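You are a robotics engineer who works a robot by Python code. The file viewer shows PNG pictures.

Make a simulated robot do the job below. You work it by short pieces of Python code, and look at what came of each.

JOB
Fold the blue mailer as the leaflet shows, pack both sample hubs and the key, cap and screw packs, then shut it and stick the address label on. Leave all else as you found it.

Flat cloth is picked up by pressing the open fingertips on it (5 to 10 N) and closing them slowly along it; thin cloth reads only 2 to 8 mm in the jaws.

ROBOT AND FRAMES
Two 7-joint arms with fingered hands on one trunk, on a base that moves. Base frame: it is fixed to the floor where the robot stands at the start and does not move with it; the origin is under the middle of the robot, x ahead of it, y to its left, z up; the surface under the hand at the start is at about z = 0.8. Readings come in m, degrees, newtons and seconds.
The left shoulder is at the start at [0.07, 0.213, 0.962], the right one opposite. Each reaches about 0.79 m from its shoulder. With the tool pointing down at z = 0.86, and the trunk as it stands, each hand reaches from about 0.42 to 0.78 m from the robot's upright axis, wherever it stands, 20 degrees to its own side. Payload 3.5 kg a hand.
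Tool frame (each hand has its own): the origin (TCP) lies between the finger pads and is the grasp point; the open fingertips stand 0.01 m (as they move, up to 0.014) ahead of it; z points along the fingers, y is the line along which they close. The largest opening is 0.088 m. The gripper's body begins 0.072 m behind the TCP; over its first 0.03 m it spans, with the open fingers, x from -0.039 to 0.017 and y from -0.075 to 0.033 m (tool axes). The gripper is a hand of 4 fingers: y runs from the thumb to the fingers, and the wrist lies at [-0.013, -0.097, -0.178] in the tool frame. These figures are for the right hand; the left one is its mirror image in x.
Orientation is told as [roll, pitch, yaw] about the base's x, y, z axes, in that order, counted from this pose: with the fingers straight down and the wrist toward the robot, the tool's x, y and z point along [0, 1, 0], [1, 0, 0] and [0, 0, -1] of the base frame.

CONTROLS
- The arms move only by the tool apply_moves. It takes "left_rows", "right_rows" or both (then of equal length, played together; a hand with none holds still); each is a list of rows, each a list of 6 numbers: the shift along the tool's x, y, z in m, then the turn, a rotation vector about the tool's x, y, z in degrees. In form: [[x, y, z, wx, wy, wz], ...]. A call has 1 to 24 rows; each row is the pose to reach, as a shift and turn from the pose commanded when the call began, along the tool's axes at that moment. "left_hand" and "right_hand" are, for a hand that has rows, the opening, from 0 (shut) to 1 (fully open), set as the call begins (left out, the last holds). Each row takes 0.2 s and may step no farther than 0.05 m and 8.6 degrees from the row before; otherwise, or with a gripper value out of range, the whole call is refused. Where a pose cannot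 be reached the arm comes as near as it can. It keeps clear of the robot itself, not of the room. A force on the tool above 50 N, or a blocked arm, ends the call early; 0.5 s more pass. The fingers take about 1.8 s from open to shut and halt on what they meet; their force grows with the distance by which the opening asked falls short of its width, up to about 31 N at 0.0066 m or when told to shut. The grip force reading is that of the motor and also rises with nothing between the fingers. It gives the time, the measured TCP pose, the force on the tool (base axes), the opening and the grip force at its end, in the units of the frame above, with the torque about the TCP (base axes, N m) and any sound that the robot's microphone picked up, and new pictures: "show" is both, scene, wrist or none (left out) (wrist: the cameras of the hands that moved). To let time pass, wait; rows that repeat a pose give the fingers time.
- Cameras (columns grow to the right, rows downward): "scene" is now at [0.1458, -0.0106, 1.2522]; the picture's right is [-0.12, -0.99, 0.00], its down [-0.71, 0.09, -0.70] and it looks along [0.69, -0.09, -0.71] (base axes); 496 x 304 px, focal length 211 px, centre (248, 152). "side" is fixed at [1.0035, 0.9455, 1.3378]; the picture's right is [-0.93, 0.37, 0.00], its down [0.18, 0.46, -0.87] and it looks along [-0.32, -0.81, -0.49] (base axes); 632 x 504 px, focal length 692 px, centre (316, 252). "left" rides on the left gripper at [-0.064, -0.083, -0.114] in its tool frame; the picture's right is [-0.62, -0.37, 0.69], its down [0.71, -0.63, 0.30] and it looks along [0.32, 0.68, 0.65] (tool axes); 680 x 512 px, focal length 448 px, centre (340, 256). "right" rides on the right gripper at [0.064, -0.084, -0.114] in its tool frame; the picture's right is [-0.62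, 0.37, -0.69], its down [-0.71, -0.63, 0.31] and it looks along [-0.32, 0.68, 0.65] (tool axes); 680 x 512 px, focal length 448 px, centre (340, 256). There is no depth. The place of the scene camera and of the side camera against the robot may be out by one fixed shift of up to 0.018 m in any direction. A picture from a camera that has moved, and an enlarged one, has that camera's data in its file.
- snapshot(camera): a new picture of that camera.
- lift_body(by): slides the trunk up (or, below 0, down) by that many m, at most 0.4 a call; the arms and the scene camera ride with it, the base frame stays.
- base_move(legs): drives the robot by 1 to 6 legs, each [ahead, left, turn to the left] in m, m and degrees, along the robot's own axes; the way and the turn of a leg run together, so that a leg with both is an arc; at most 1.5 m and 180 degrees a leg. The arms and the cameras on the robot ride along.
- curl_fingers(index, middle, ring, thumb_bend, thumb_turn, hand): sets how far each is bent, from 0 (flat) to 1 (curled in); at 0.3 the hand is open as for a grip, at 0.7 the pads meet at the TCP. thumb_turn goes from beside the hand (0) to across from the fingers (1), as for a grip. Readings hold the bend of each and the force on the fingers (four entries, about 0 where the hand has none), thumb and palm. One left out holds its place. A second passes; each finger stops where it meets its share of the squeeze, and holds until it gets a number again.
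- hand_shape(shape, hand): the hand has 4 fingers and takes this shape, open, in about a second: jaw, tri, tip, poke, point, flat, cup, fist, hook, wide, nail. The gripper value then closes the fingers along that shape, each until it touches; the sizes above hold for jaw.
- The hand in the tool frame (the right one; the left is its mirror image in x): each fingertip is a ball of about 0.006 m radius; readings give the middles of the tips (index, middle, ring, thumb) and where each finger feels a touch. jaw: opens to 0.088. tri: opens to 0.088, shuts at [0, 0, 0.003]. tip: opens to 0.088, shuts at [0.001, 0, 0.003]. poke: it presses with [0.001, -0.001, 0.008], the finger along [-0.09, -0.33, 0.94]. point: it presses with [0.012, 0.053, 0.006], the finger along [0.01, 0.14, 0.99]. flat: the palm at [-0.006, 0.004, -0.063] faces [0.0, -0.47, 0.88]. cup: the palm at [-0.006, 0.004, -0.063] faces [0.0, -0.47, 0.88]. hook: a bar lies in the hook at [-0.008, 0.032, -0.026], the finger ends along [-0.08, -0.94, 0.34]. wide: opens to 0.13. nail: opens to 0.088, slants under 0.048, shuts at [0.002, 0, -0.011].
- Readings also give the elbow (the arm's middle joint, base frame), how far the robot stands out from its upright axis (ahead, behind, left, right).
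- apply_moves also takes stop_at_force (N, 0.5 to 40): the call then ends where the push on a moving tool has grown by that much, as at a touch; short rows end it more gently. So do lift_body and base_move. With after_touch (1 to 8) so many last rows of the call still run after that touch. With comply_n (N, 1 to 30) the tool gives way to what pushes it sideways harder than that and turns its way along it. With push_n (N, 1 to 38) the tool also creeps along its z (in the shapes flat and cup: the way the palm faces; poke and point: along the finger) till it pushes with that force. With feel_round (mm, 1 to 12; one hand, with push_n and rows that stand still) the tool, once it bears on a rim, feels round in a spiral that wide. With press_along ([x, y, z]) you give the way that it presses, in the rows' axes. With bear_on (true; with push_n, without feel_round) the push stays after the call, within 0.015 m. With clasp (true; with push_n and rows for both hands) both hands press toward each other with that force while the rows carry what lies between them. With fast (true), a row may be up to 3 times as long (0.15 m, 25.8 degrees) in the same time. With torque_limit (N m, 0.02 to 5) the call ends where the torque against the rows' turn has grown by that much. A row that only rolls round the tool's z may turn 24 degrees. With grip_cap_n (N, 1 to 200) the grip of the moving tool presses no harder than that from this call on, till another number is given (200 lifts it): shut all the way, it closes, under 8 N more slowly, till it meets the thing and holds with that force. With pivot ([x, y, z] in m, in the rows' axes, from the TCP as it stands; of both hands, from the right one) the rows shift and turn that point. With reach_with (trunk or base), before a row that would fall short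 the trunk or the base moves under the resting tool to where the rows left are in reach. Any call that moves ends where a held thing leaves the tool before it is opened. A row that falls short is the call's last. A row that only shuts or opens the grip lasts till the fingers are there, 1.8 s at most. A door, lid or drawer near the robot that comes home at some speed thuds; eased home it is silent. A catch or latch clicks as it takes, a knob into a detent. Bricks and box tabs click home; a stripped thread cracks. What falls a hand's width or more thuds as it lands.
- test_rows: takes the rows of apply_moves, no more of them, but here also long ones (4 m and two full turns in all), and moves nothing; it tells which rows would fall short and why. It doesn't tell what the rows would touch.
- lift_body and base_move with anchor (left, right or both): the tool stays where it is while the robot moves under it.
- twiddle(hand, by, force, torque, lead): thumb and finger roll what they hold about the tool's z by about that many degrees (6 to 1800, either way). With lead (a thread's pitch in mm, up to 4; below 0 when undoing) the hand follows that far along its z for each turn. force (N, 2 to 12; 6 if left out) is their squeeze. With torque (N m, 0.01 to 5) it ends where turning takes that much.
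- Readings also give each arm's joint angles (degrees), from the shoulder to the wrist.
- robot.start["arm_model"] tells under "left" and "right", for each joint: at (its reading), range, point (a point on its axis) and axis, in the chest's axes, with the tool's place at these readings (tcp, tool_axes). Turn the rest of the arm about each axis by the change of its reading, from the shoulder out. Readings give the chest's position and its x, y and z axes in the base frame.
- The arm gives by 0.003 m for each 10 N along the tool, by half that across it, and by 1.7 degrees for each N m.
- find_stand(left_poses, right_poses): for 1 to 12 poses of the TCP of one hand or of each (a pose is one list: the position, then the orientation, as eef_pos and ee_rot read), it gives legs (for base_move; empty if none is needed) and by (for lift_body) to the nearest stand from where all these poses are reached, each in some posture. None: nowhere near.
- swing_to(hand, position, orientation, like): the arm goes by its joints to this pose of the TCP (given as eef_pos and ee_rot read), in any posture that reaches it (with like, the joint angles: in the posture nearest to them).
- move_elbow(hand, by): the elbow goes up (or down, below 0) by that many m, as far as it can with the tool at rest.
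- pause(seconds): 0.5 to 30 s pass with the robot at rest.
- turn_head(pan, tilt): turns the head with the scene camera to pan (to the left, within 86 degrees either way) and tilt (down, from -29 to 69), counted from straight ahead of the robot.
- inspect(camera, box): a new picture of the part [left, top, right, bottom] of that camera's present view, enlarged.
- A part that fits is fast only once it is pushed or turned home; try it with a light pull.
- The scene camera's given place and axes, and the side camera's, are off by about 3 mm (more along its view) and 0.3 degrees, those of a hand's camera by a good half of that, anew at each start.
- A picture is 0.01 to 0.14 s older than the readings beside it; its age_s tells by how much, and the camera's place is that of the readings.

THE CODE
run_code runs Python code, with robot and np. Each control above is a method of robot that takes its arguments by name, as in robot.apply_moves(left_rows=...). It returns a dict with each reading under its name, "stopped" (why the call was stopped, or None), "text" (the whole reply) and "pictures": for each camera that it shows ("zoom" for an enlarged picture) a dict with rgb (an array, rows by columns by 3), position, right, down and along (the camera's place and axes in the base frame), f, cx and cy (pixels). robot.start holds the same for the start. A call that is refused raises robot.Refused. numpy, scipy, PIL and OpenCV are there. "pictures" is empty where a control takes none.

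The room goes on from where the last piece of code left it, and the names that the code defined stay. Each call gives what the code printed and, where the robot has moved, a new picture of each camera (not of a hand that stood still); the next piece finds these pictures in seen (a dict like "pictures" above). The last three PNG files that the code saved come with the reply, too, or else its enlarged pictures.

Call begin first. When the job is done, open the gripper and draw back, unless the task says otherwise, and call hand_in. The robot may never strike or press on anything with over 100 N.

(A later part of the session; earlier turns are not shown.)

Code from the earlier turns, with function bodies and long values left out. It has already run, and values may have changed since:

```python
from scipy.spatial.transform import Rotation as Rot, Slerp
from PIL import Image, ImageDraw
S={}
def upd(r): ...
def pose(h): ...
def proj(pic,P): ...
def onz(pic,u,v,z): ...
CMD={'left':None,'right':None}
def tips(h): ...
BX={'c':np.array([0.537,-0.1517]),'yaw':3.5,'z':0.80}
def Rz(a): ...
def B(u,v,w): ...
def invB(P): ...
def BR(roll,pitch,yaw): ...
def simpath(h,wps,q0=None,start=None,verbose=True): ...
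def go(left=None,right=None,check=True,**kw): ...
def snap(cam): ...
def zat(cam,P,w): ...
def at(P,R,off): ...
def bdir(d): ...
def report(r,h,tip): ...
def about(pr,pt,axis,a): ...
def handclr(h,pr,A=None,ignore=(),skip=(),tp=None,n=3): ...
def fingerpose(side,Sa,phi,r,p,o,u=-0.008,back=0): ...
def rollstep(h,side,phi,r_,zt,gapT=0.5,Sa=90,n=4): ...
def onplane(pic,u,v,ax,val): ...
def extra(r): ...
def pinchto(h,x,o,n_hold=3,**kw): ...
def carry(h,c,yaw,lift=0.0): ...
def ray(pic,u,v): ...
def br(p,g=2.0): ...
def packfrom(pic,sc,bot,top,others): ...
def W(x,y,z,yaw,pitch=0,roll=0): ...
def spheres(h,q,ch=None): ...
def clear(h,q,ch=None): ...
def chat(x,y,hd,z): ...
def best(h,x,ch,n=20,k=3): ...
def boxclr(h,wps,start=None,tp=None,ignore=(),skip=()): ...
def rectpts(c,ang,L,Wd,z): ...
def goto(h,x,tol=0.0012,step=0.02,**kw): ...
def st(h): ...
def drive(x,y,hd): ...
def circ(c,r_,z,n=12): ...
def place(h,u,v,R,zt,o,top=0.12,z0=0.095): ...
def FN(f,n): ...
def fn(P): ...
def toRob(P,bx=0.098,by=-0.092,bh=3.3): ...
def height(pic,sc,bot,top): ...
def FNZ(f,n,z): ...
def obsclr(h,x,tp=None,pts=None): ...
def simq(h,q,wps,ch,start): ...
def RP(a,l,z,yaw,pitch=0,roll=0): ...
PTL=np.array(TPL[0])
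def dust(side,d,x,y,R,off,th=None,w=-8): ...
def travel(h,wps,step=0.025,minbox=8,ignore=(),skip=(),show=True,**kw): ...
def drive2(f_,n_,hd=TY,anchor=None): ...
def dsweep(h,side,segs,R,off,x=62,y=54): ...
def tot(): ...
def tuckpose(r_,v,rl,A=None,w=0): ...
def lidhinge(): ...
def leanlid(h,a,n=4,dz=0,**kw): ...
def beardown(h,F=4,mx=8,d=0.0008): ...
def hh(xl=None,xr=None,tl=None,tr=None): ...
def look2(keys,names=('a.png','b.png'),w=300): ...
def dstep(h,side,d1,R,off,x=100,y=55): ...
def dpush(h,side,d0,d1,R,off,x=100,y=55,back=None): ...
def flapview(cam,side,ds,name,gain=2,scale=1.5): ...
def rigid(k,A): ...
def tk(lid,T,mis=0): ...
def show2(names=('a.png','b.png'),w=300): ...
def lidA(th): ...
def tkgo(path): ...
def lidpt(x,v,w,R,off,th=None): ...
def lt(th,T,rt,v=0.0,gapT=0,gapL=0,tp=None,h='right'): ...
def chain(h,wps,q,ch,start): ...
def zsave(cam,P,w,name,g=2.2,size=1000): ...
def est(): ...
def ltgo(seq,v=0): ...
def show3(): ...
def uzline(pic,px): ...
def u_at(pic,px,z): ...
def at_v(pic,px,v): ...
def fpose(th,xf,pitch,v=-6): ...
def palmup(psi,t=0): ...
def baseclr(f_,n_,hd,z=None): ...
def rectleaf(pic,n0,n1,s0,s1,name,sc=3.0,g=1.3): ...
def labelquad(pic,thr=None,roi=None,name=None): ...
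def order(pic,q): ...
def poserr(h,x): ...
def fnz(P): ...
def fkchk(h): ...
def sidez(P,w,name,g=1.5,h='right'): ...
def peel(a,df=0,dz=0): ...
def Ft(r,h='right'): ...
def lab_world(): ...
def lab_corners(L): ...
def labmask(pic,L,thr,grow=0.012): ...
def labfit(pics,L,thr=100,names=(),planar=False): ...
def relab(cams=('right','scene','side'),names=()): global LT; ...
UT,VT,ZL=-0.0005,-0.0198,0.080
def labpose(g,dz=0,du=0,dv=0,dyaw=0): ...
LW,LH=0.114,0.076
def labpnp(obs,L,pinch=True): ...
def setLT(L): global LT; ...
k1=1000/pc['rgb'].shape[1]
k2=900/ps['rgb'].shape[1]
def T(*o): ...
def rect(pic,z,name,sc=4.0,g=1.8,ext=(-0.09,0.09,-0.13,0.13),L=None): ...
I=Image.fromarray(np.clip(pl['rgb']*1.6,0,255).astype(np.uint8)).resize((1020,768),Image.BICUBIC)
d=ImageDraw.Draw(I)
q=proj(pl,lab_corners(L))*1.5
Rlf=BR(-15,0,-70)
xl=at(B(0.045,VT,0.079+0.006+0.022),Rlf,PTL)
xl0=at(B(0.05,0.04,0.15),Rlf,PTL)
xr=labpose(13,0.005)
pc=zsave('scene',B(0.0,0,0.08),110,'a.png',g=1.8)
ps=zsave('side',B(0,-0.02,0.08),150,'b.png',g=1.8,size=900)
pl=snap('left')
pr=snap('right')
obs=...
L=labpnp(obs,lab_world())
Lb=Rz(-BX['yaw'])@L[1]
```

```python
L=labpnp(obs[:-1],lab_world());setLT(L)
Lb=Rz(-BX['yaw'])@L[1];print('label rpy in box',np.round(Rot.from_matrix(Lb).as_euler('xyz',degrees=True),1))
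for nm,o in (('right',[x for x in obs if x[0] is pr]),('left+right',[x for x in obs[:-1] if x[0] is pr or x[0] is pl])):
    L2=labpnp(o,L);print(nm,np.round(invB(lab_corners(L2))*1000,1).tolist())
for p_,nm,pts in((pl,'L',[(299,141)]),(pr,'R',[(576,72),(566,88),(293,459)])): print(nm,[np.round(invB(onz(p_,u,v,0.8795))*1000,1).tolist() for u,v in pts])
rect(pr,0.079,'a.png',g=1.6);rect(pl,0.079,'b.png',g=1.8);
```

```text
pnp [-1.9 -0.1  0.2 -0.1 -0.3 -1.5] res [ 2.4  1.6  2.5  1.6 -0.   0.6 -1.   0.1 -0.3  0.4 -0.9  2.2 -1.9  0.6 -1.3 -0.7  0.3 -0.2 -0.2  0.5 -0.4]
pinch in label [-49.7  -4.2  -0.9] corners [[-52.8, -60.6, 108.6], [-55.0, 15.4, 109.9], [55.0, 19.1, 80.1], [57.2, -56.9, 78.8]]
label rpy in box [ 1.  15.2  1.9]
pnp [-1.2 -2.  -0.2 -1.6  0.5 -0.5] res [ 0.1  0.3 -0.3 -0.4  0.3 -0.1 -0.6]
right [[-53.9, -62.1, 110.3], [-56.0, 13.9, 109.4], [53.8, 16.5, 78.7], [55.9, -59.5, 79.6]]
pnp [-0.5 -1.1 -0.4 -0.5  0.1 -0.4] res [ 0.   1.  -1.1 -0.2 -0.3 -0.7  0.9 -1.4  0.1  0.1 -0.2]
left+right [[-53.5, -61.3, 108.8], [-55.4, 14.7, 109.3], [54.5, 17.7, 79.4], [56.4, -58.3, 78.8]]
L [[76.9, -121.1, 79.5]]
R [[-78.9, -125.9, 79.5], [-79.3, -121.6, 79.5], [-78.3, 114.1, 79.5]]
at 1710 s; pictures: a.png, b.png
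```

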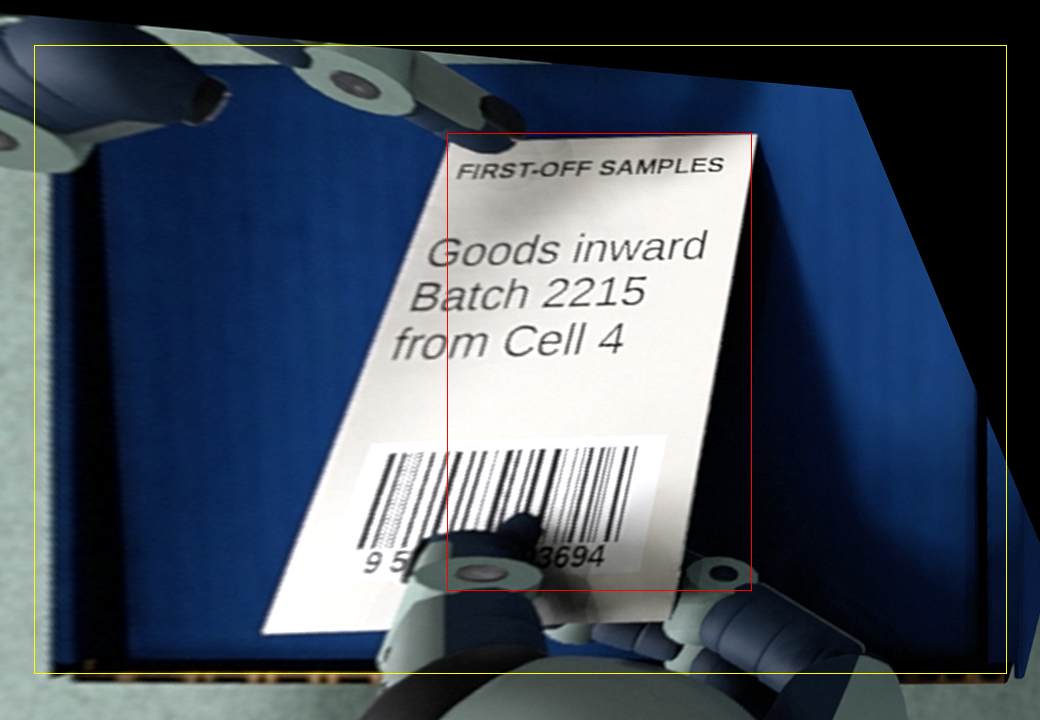

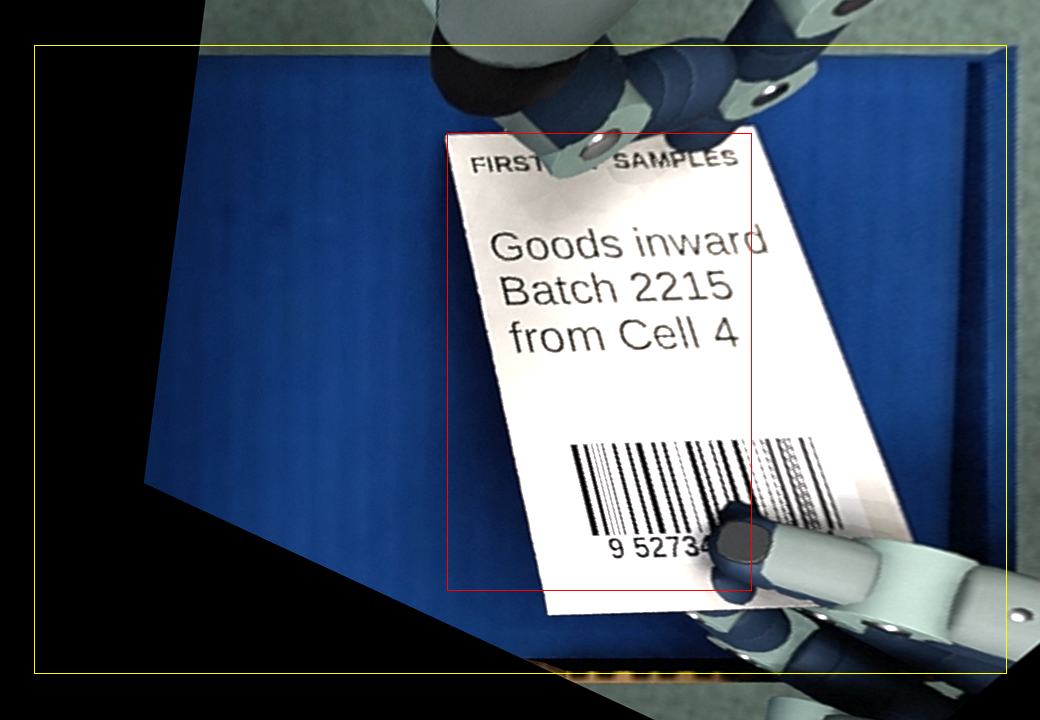

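```python
CMD['right']=None;x=pose('right');xr=about(x,(0.056,VT,0.079),[0,0,1],-1.2);xr=(xr[0]+bdir([-0.0006,-0.0008,-0.001]),xr[1])
r=go(right=[xr],hold=3,quiet=True,step=0.001,ang=0.6);print(poserr('right',xr),S['right_finger forces'],extra(r))
pr=snap('right');pl=snap('left');rect(pr,0.079,'a.png',g=1.6,sc=3);rect(pl,0.079,'b.png',g=1.8,sc=3)
r=goto('left',at(B(0.046,VT,0.094),Rlf,PTL),step=0.005);report(r,'left',0)
```

```text
(array([ 1. , -0.2,  1.4]), array([ 0.,  0., -0.])) [5.9, 9.0, 0.0, 0.0, 15.0, 0.0] []
l tip [ 45.3 -19.2  93.1] F [-0.1  0.3  1. ] [0.1, 0.1, 0.0, 0.0, 0.1, 0.0]
at 1713 s; pictures: scene, left, side, a.png, b.png
```

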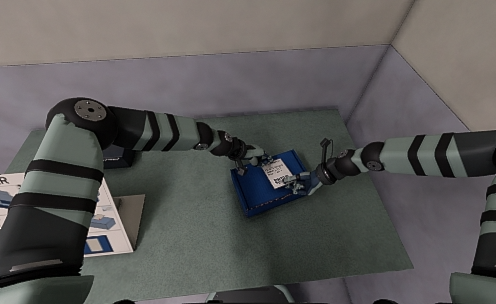

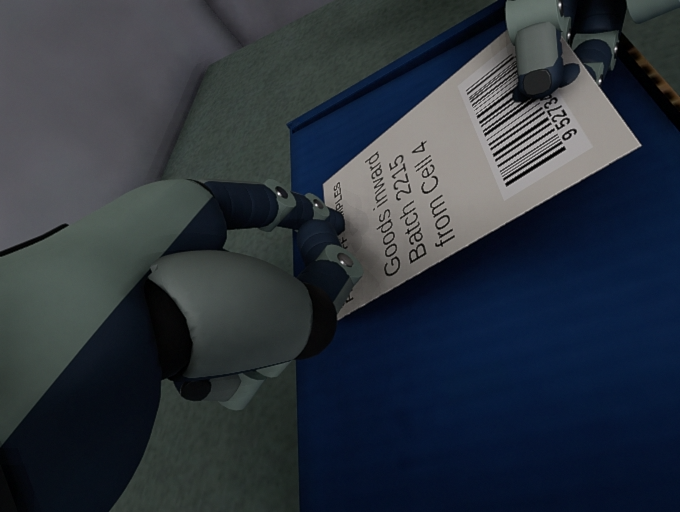

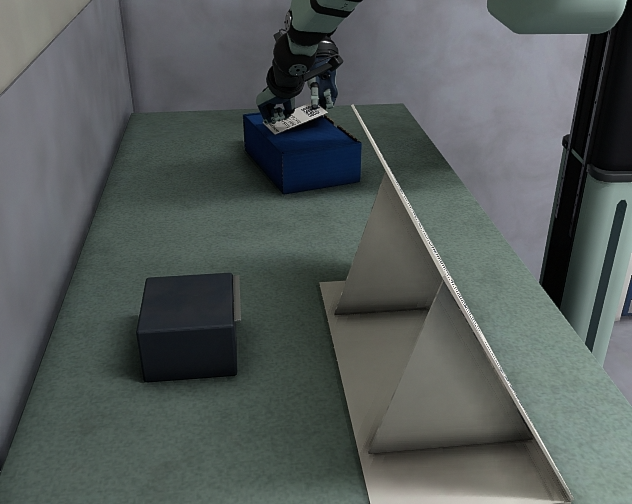

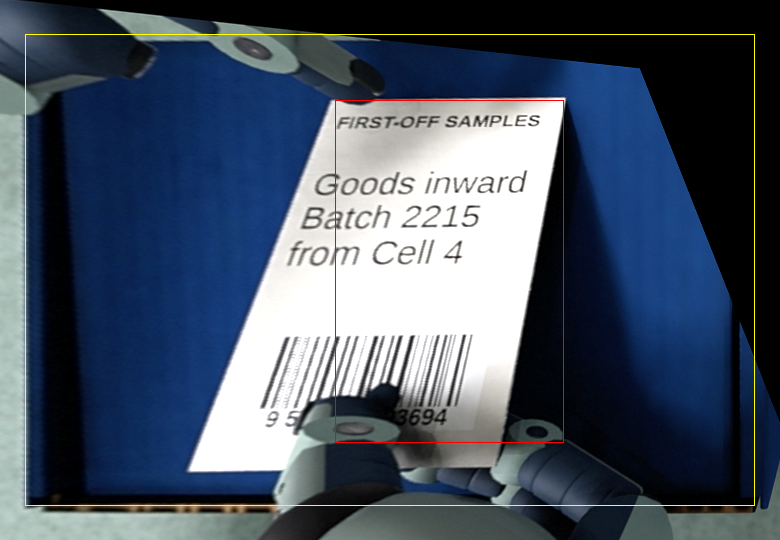

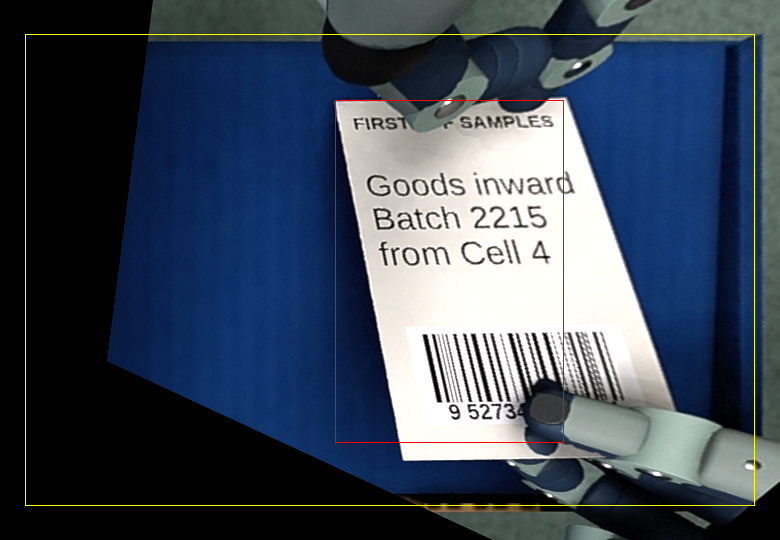

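```python
def pressdown(h,F,n=6,bear=True):
    R=pose(h)[1];r=upd(robot.apply_moves(**{h+'_rows':[[0]*6]*n},push_n=F,bear_on=bear,press_along=[float(v) for v in R.T@np.array([0,0,-1.])]));CMD[h]=None;report(r,h,0);return r
r=pressdown('left',2.5,n=8)
print(S['right_finger forces'],S['right_contact_force'])
pr=snap('right');pl=snap('left');rect(pr,0.079,'a.png',g=1.6,sc=3);rect(pl,0.079,'b.png',g=1.8,sc=3);zsave('side',B(0,-0.02,0.08),130,'c.png',g=1.6,size=900);
```

```text
l tip [ 45.8 -21.2  86.4] F [0.2 0.3 0.5] [2.1, 0.1, 0.0, 0.0, 0.1, 0.0] 
[6.5, 7.8, 0.1, 0.0, 14.1, 0.0] [-0.6, -0.4, -0.3]
at 1715 s; pictures: scene, left, side, a.png, b.png, c.png
```

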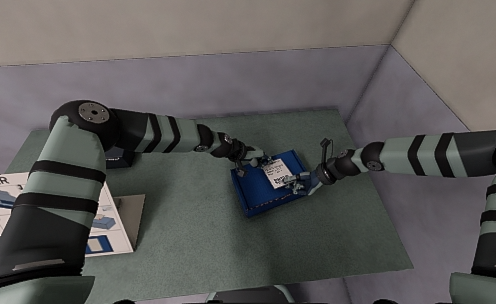

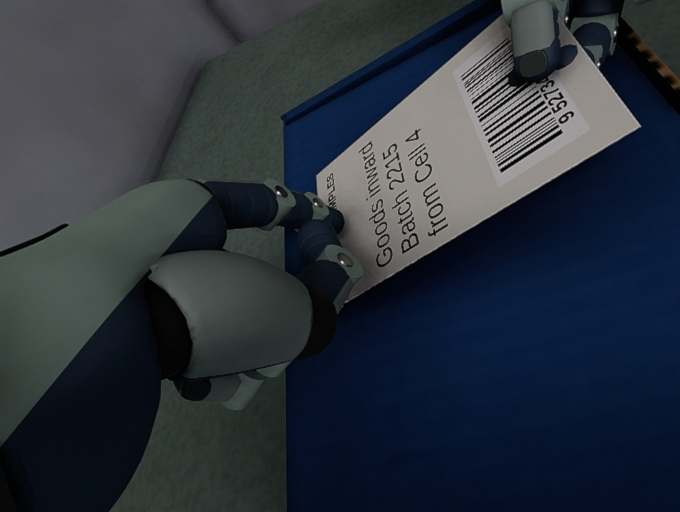

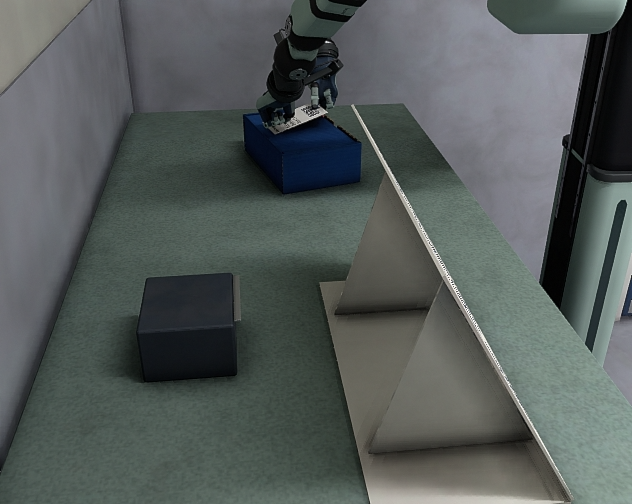

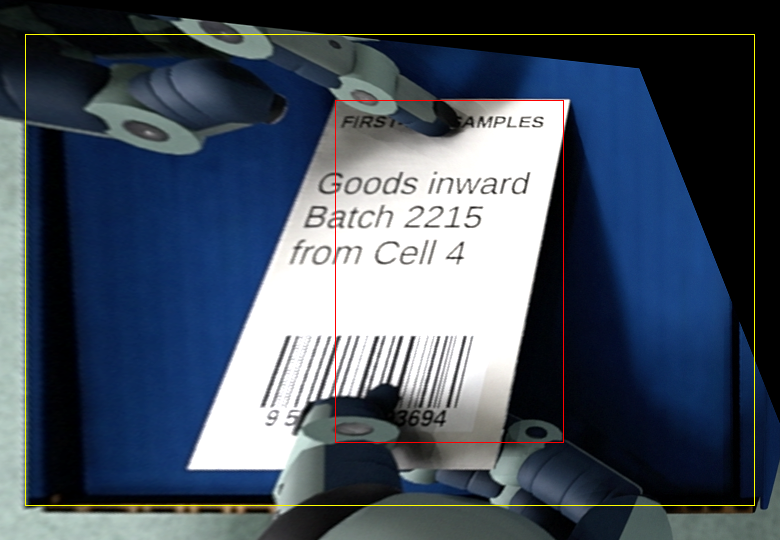

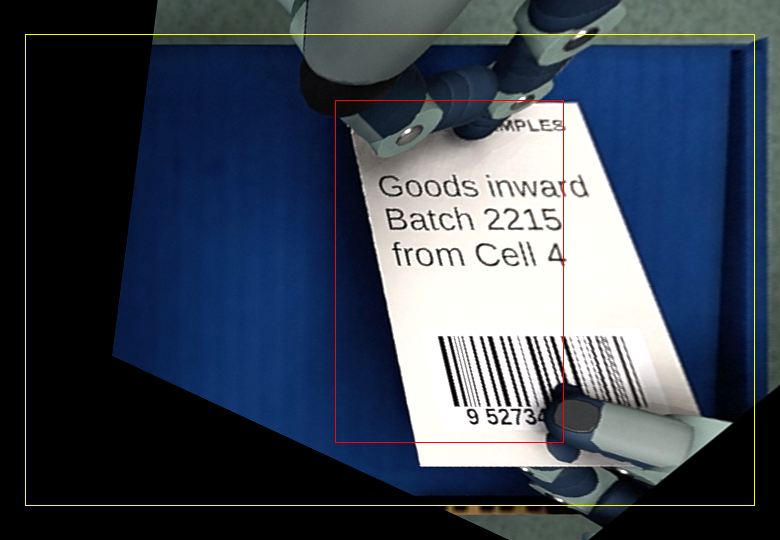

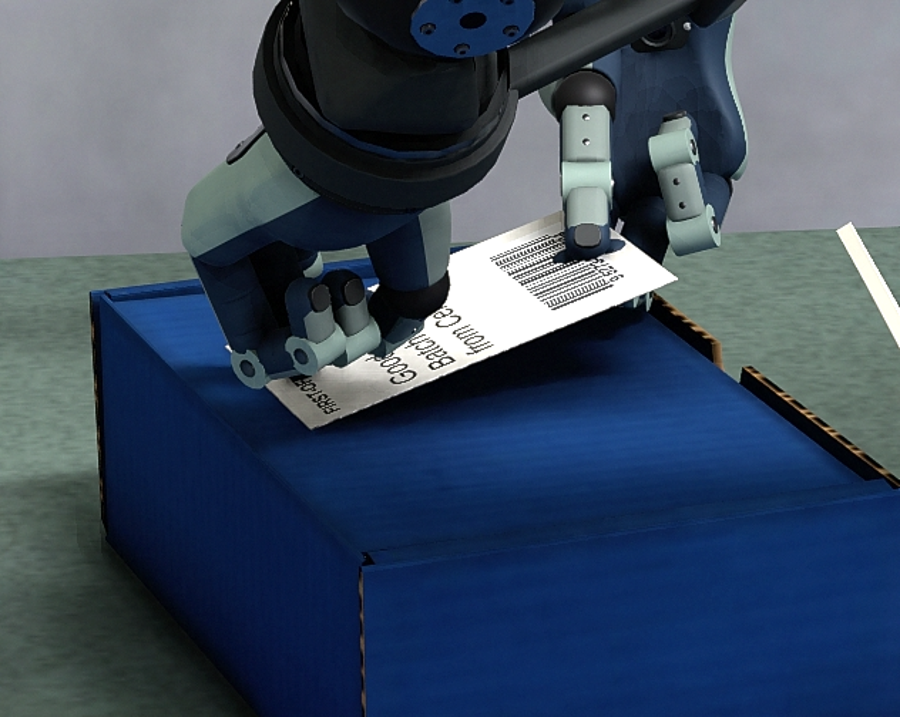

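```python
CMD['right']=None;p,R=pose('right')
r=go(right=[(p+[0,0,0.002],R)],hold=5,quiet=True,right_hand=0.1);print(S['right_finger forces'],S['left_finger forces'],np.round(invB(tips('right'))*1000,1).tolist(),extra(r));print(handclr('right',pose('right')))
rect(snap('right'),0.079,'a.png',g=1.6,sc=3)
w=[(p+bdir([-0.010,0,0.001]),R),(p+bdir([-0.018,0,-0.002]),R),(p+bdir([-0.030,0,-0.005]),R)]
print([handclr('right',x,n=1) for x in w])
zsave('side',B(0,-0.02,0.08),130,'c.png',g=1.6,size=900);
```

```text
[0.0, 0.2, 0.0, 0.1, 0.0, 0.0] [2.2, 0.1, 0.0, 0.0, 0.1, 0.0] [[-40.4, -27.1, 98.0], [-52.8, -21.7, 101.0], [-88.7, -61.5, 128.2], [-43.0, -21.2, 116.1]] []
[(10, 'F', 'f1'), (15, 'lid', 'f0'), (16, 'PR', 'f0')]
[[(9, 'F', 'f1')], [(6, 'F', 'f1')], [(4, 'F', 'f0')]]
at 1717 s; pictures: scene, right, left, side, a.png, c.png
```

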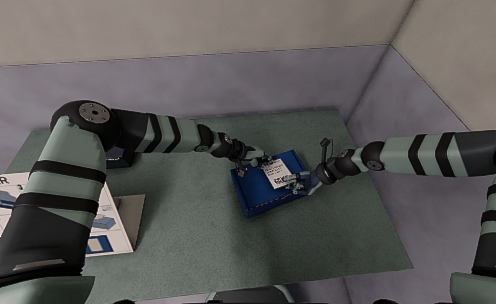

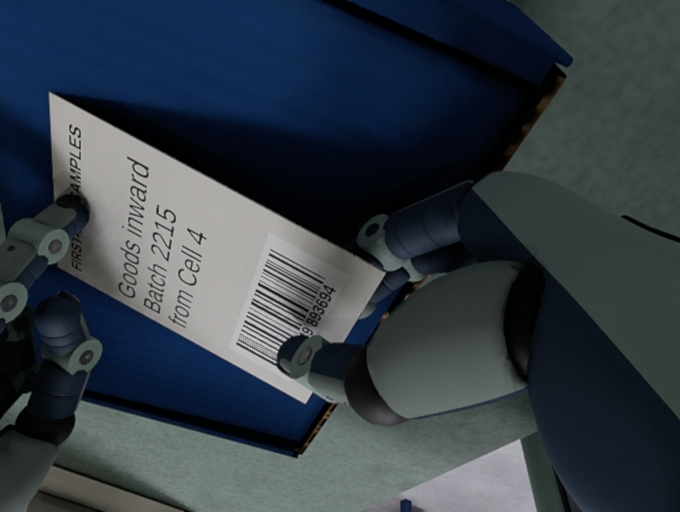

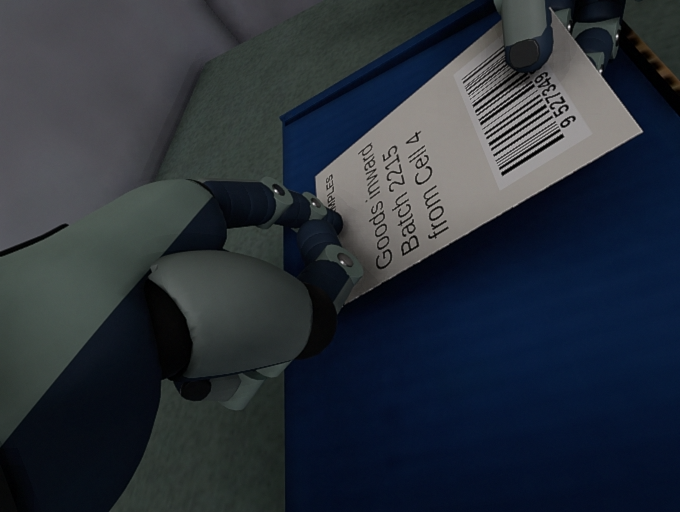

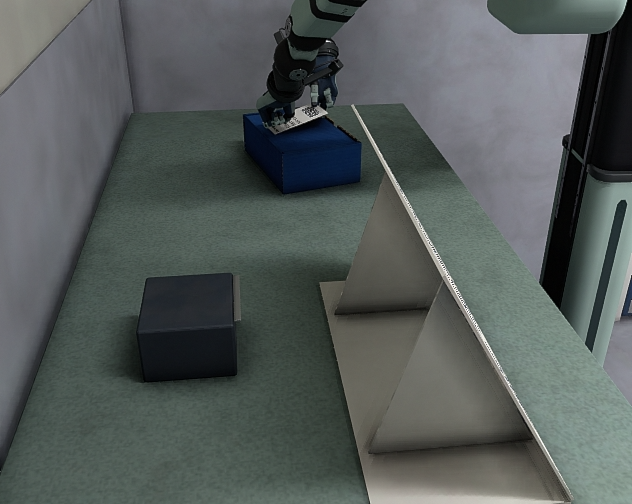

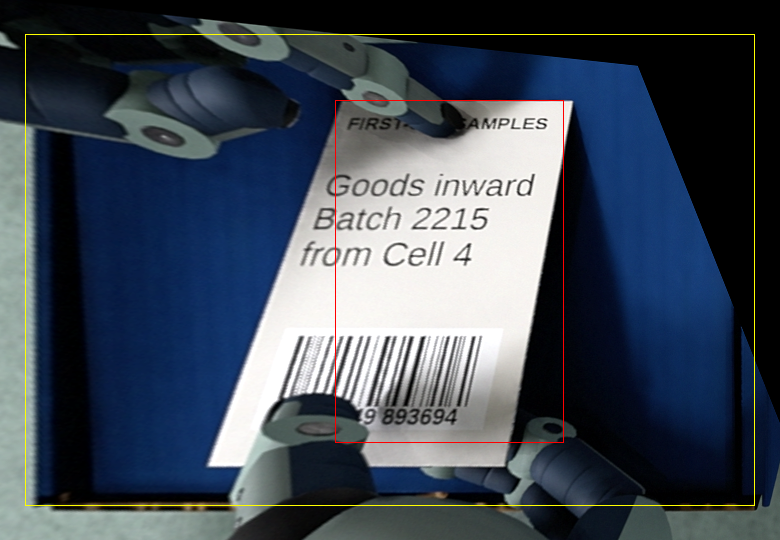

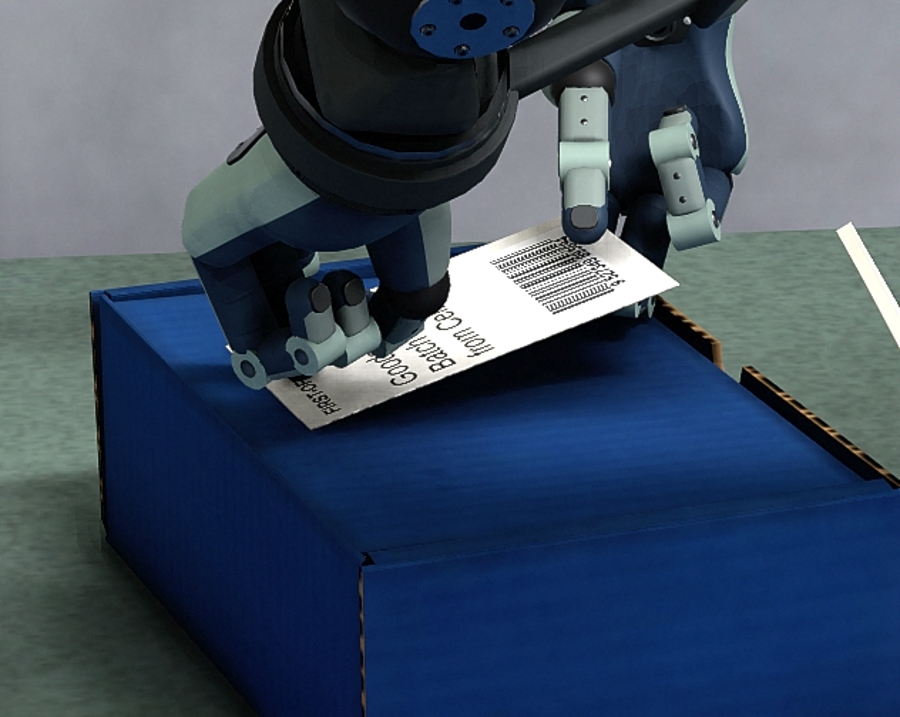

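```python
w=[(p+bdir([-0.010,0,0.001]),R),(p+bdir([-0.018,0,-0.001]),R),(p+bdir([-0.026,0,-0.003]),R),(p+bdir([-0.036,0,-0.001]),R)]
r=go(right=w,hold=3,quiet=True,step=0.002,meas=True);print(S['right_finger forces'],S['left_finger forces'],extra(r),np.round(invB(tips('left'))[0]*1000,1))
pr=snap('right');pl=snap('left');rect(pr,0.078,'a.png',g=1.6,sc=3);rect(zat('scene',B(0.0,0,0.08),110),0.078,'b.png',g=1.8,sc=3);zsave('side',B(0,-0.02,0.08),130,'c.png',g=1.6,size=900);
```

```text
[0.0, 5.8, 0.0, 0.0, 0.1, 0.0] [3.2, 0.1, 0.0, 0.0, 0.0, 0.0] [] [ 44.  -20.   84.6]
at 1723 s; pictures: scene, right, left, side, a.png, b.png, c.png
```

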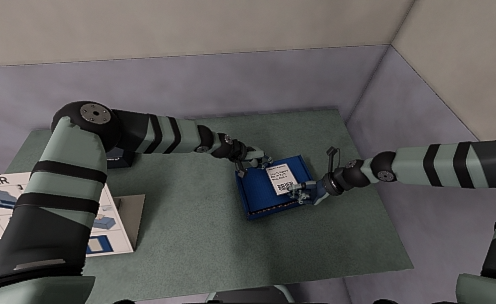

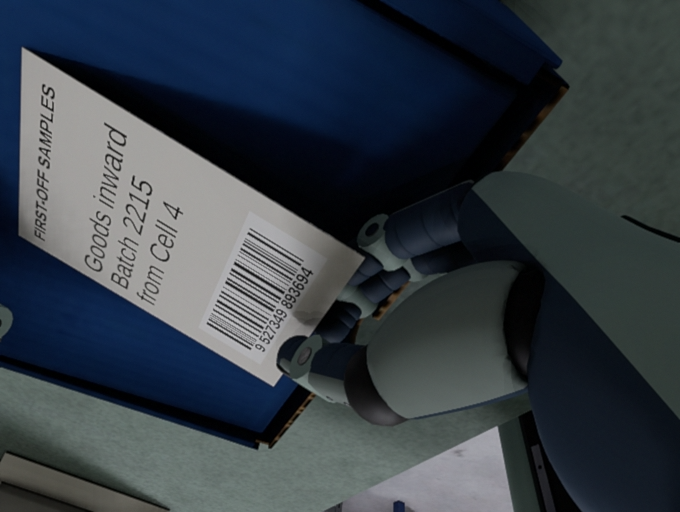

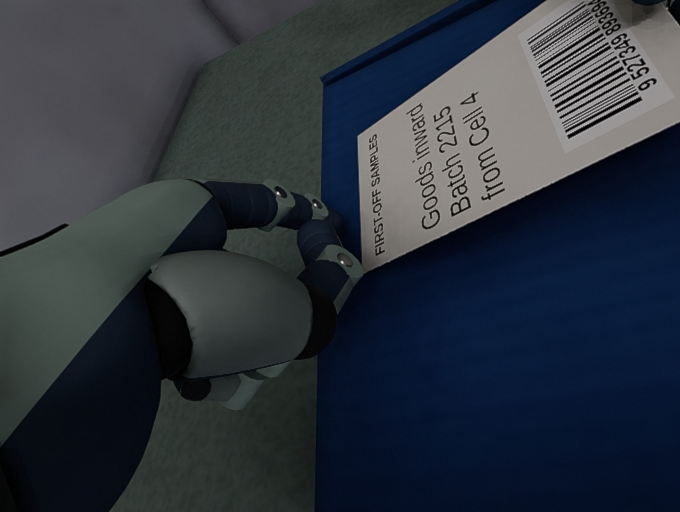

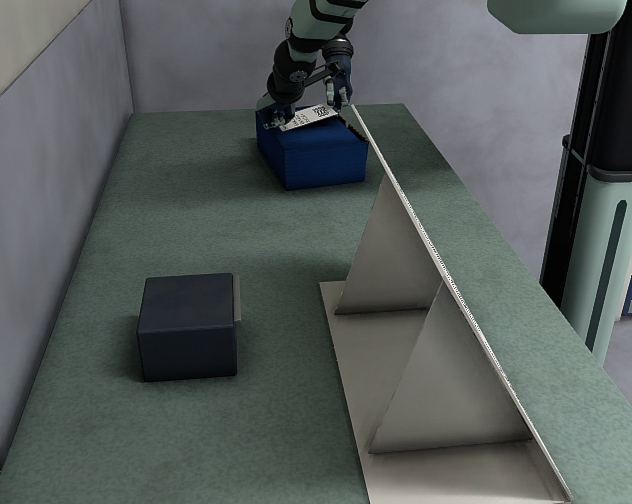

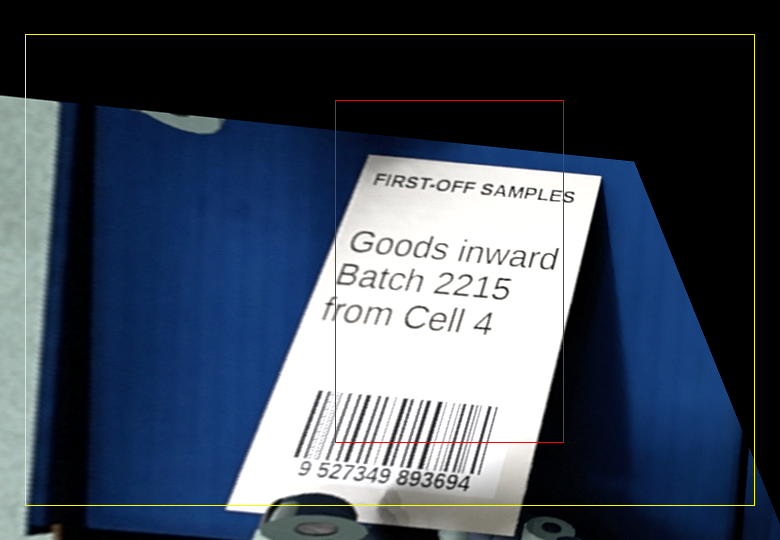

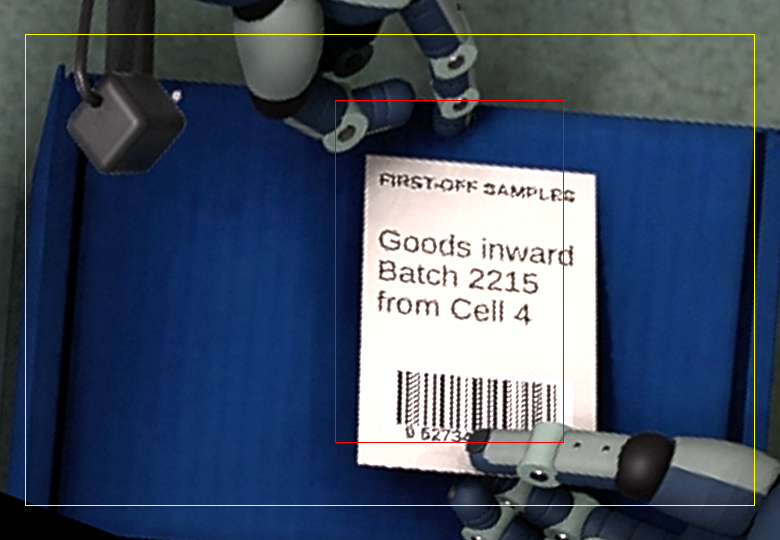

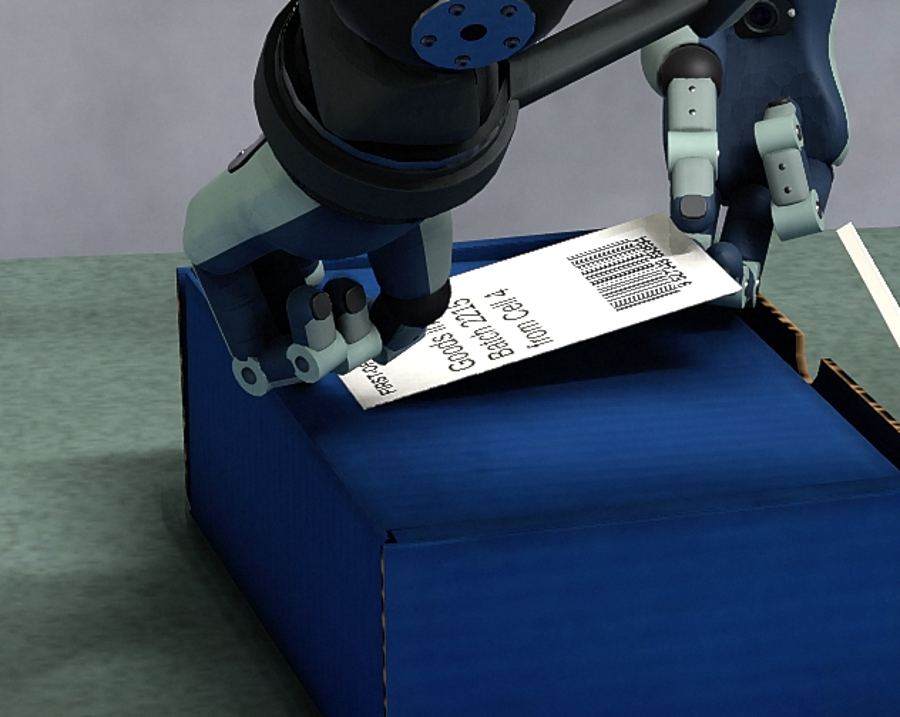

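```python
print({k:S[k] for k in S if k.startswith('right') and ('touch' in k or 'force' in k or 'contact' in k)})
print(np.round(invB(tips('right'))*1000,1).tolist())
BXold=dict(c=BX['c'].copy(),yaw=BX['yaw'])
zsave('side',B(-0.085,0.0,0.08),105,'a.png',g=2.4,size=1000);zsave('scene',B(-0.03,0,0.08),110,'b.png',g=2.2);zsave('scene',B(-0.1,-0.06,0.07),82,'c.png',g=2.6);
```

```text
{'right_contact_force': [5.8, 0.2, 3.1], 'right_grasp_force': 0.1, 'right_finger forces': [0.0, 5.8, 0.0, 0.0, 0.1, 0.0], 'right_mean force': [5.48, 0.65, 3.57], 'right_touch': [None, [-0.0071, 0.0387, -0.0287], None, None]}
[[-74.0, -28.0, 96.6], [-84.9, -22.7, 99.5], [-122.4, -62.7, 126.3], [-76.8, -22.2, 114.6]]
at 1723 s; pictures: a.png, b.png, c.png
```

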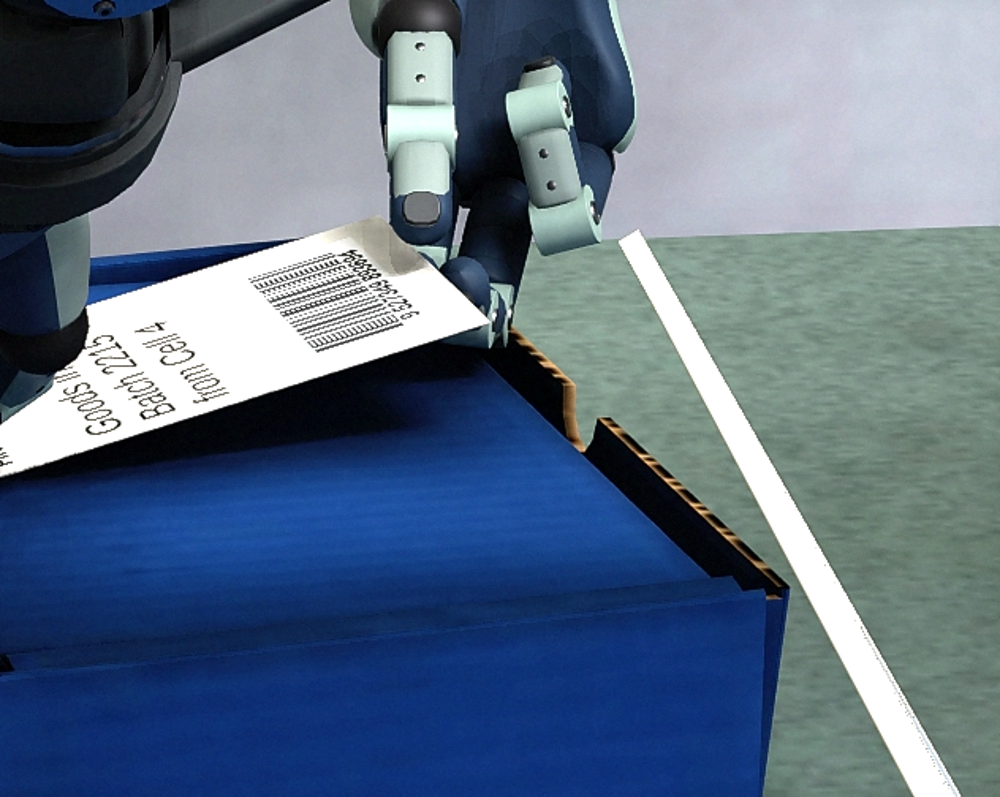

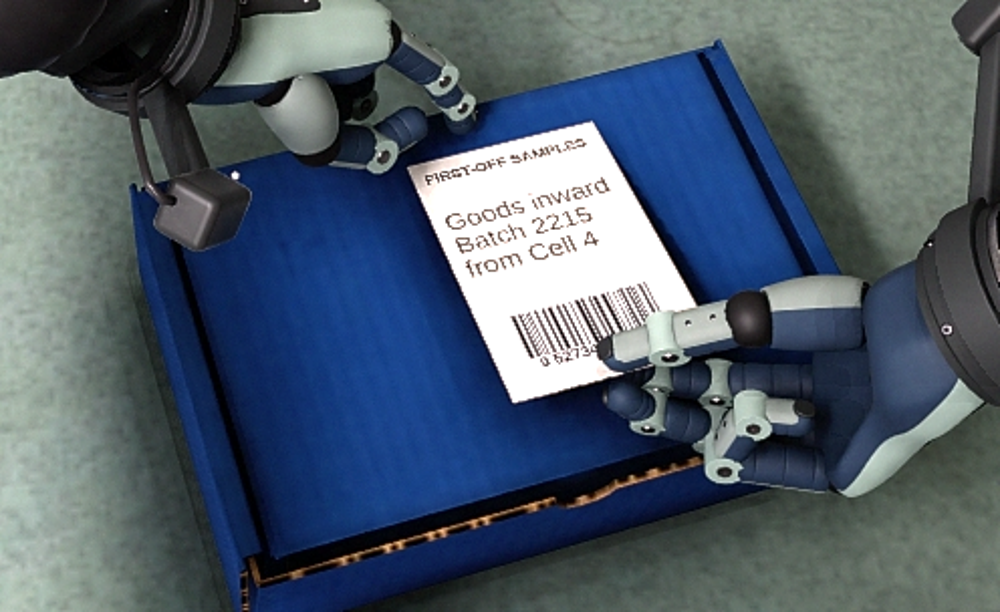

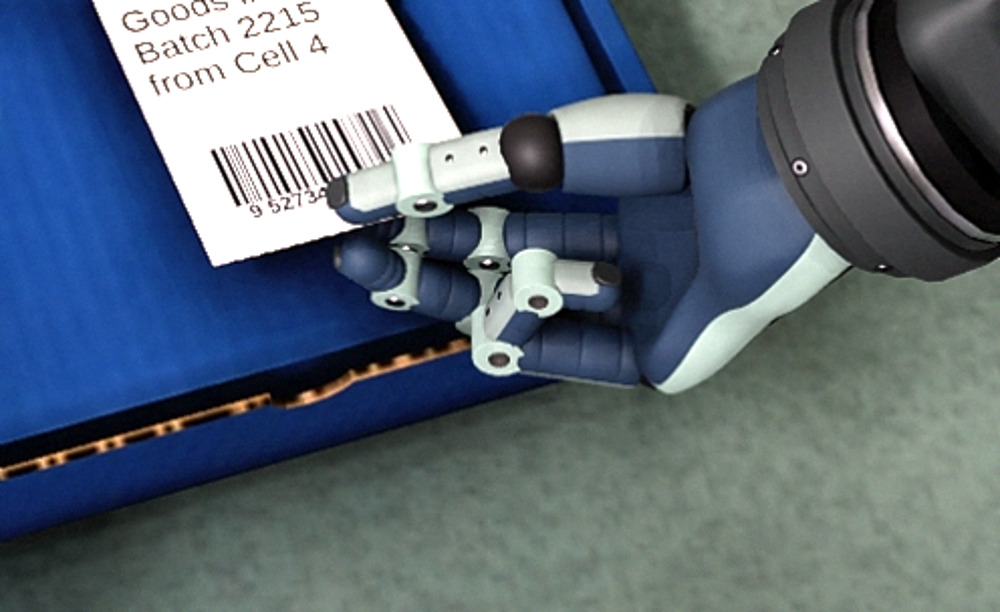

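```python
Pfar=B(0.035,-0.031,0)
BX['yaw']-=4.5;BX['c']=(Pfar-bdir([UT+LW/2,VT,0]))[:2];print(BX)
CMD['left']=None;pL,RL_=pose('left')
r=go(left=[(pL+[0,0,0.010],RL_)],hold=1,quiet=True,step=0.003);print(S['right_finger forces'],extra(r))
ps_=zat('scene',B(0.0,0,0.08),110);rect(ps_,0.078,'a.png',g=1.8,sc=3)
r=goto('left',at(B(0.045,VT,0.095),RL_,PTL),step=0.005);report(r,'left',0)
r=pressdown('left',2.5,n=8);print(S['right_finger forces'])
rect(zat('scene',B(0.0,0,0.08),110),0.078,'b.png',g=1.8,sc=3);rect(snap('right'),0.078,'c.png',g=1.6,sc=3);
```

```text
{'c': array([ 0.5373, -0.2765]), 'yaw': np.float64(-4.080413178930034), 'z': 0.8}
[0.0, 4.9, 0.1, 0.0, 0.0, 0.0] []
l tip [ 44.5 -17.7  95.1] F [-1.1 -0.3 -0.4] [0.0, 0.0, 0.1, 0.1, 0.0, 0.1] 
l tip [ 44.8 -18.3  86.6] F [-0.1 -0.   0.1] [0.7, 0.0, 0.1, 0.0, 0.1, 0.0] 
[0.1, 4.2, 0.0, 0.0, 0.0, 0.1]
at 1729 s; pictures: scene, left, side, a.png, b.png, c.png
```

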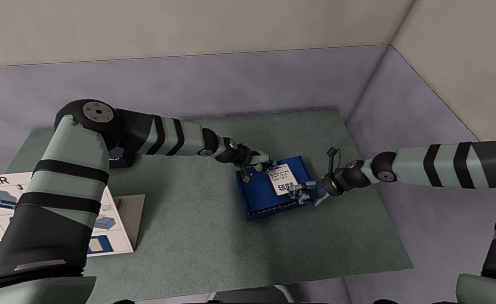

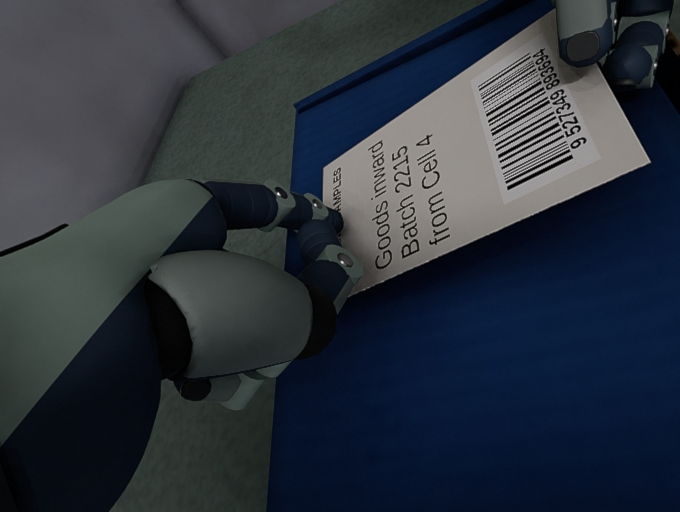

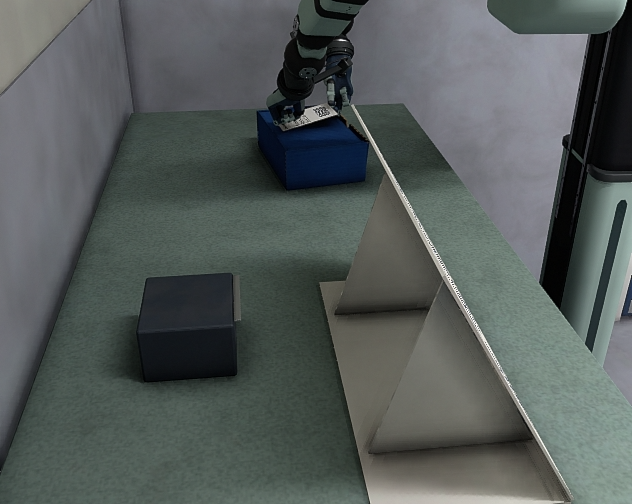

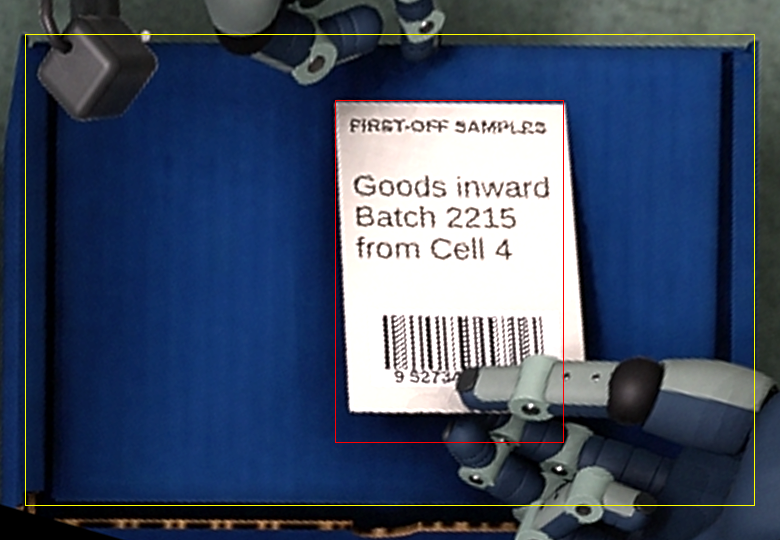

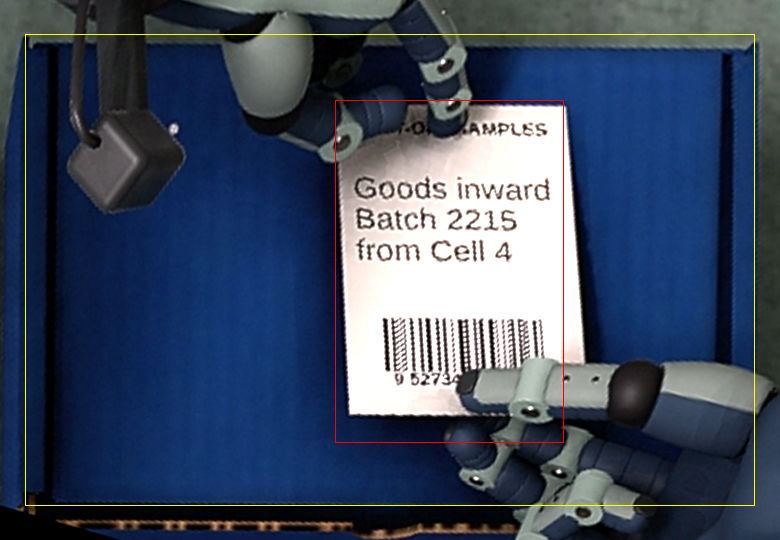

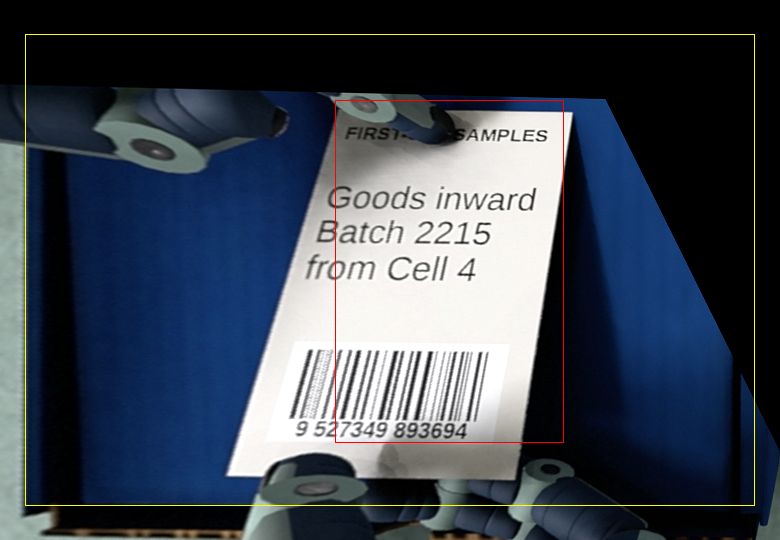

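```python
r=pressdown('left',3.0,n=6)
CMD['right']=None;p,R=pose('right')
for d in ([0.002,0,0.002],[0.003,0,0.005],[0.003,0,0.008]):
    r=go(right=[(p+bdir(d),R)],hold=2,quiet=True,step=0.0015);print(d,S['right_finger forces'],S['right_touch'],S['left_finger forces'][0],extra(r))
zsave('side',B(-0.04,0.0,0.08),130,'a.png',g=2.0,size=1000);rect(zat('scene',B(0.0,0,0.08),110),0.078,'b.png',g=1.8,sc=3);
```

```text
l tip [ 43.8 -19.5  85.1] F [0.1 0.4 2.2] [3.2, 0.0, 0.0, 0.0, 0.0, 0.1] 
[0.002, 0, 0.002] [0.4, 0.1, 0.1, 0.0, 0.0, 0.0] [[0.0076, 0.0041, 0.0021], None, None, None] 4.5 []
[0.003, 0, 0.005] [0.3, 0.1, 0.0, 0.0, 0.0, 0.0] [[0.0085, 0.0037, 0.0022], None, None, None] 3.6 []
[0.003, 0, 0.008] [0.3, 0.1, 0.0, 0.1, 0.0, 0.1] [[0.0079, 0.0045, 0.0025], None, None, None] 3.5 []
at 1734 s; pictures: scene, right, side, a.png, b.png
```

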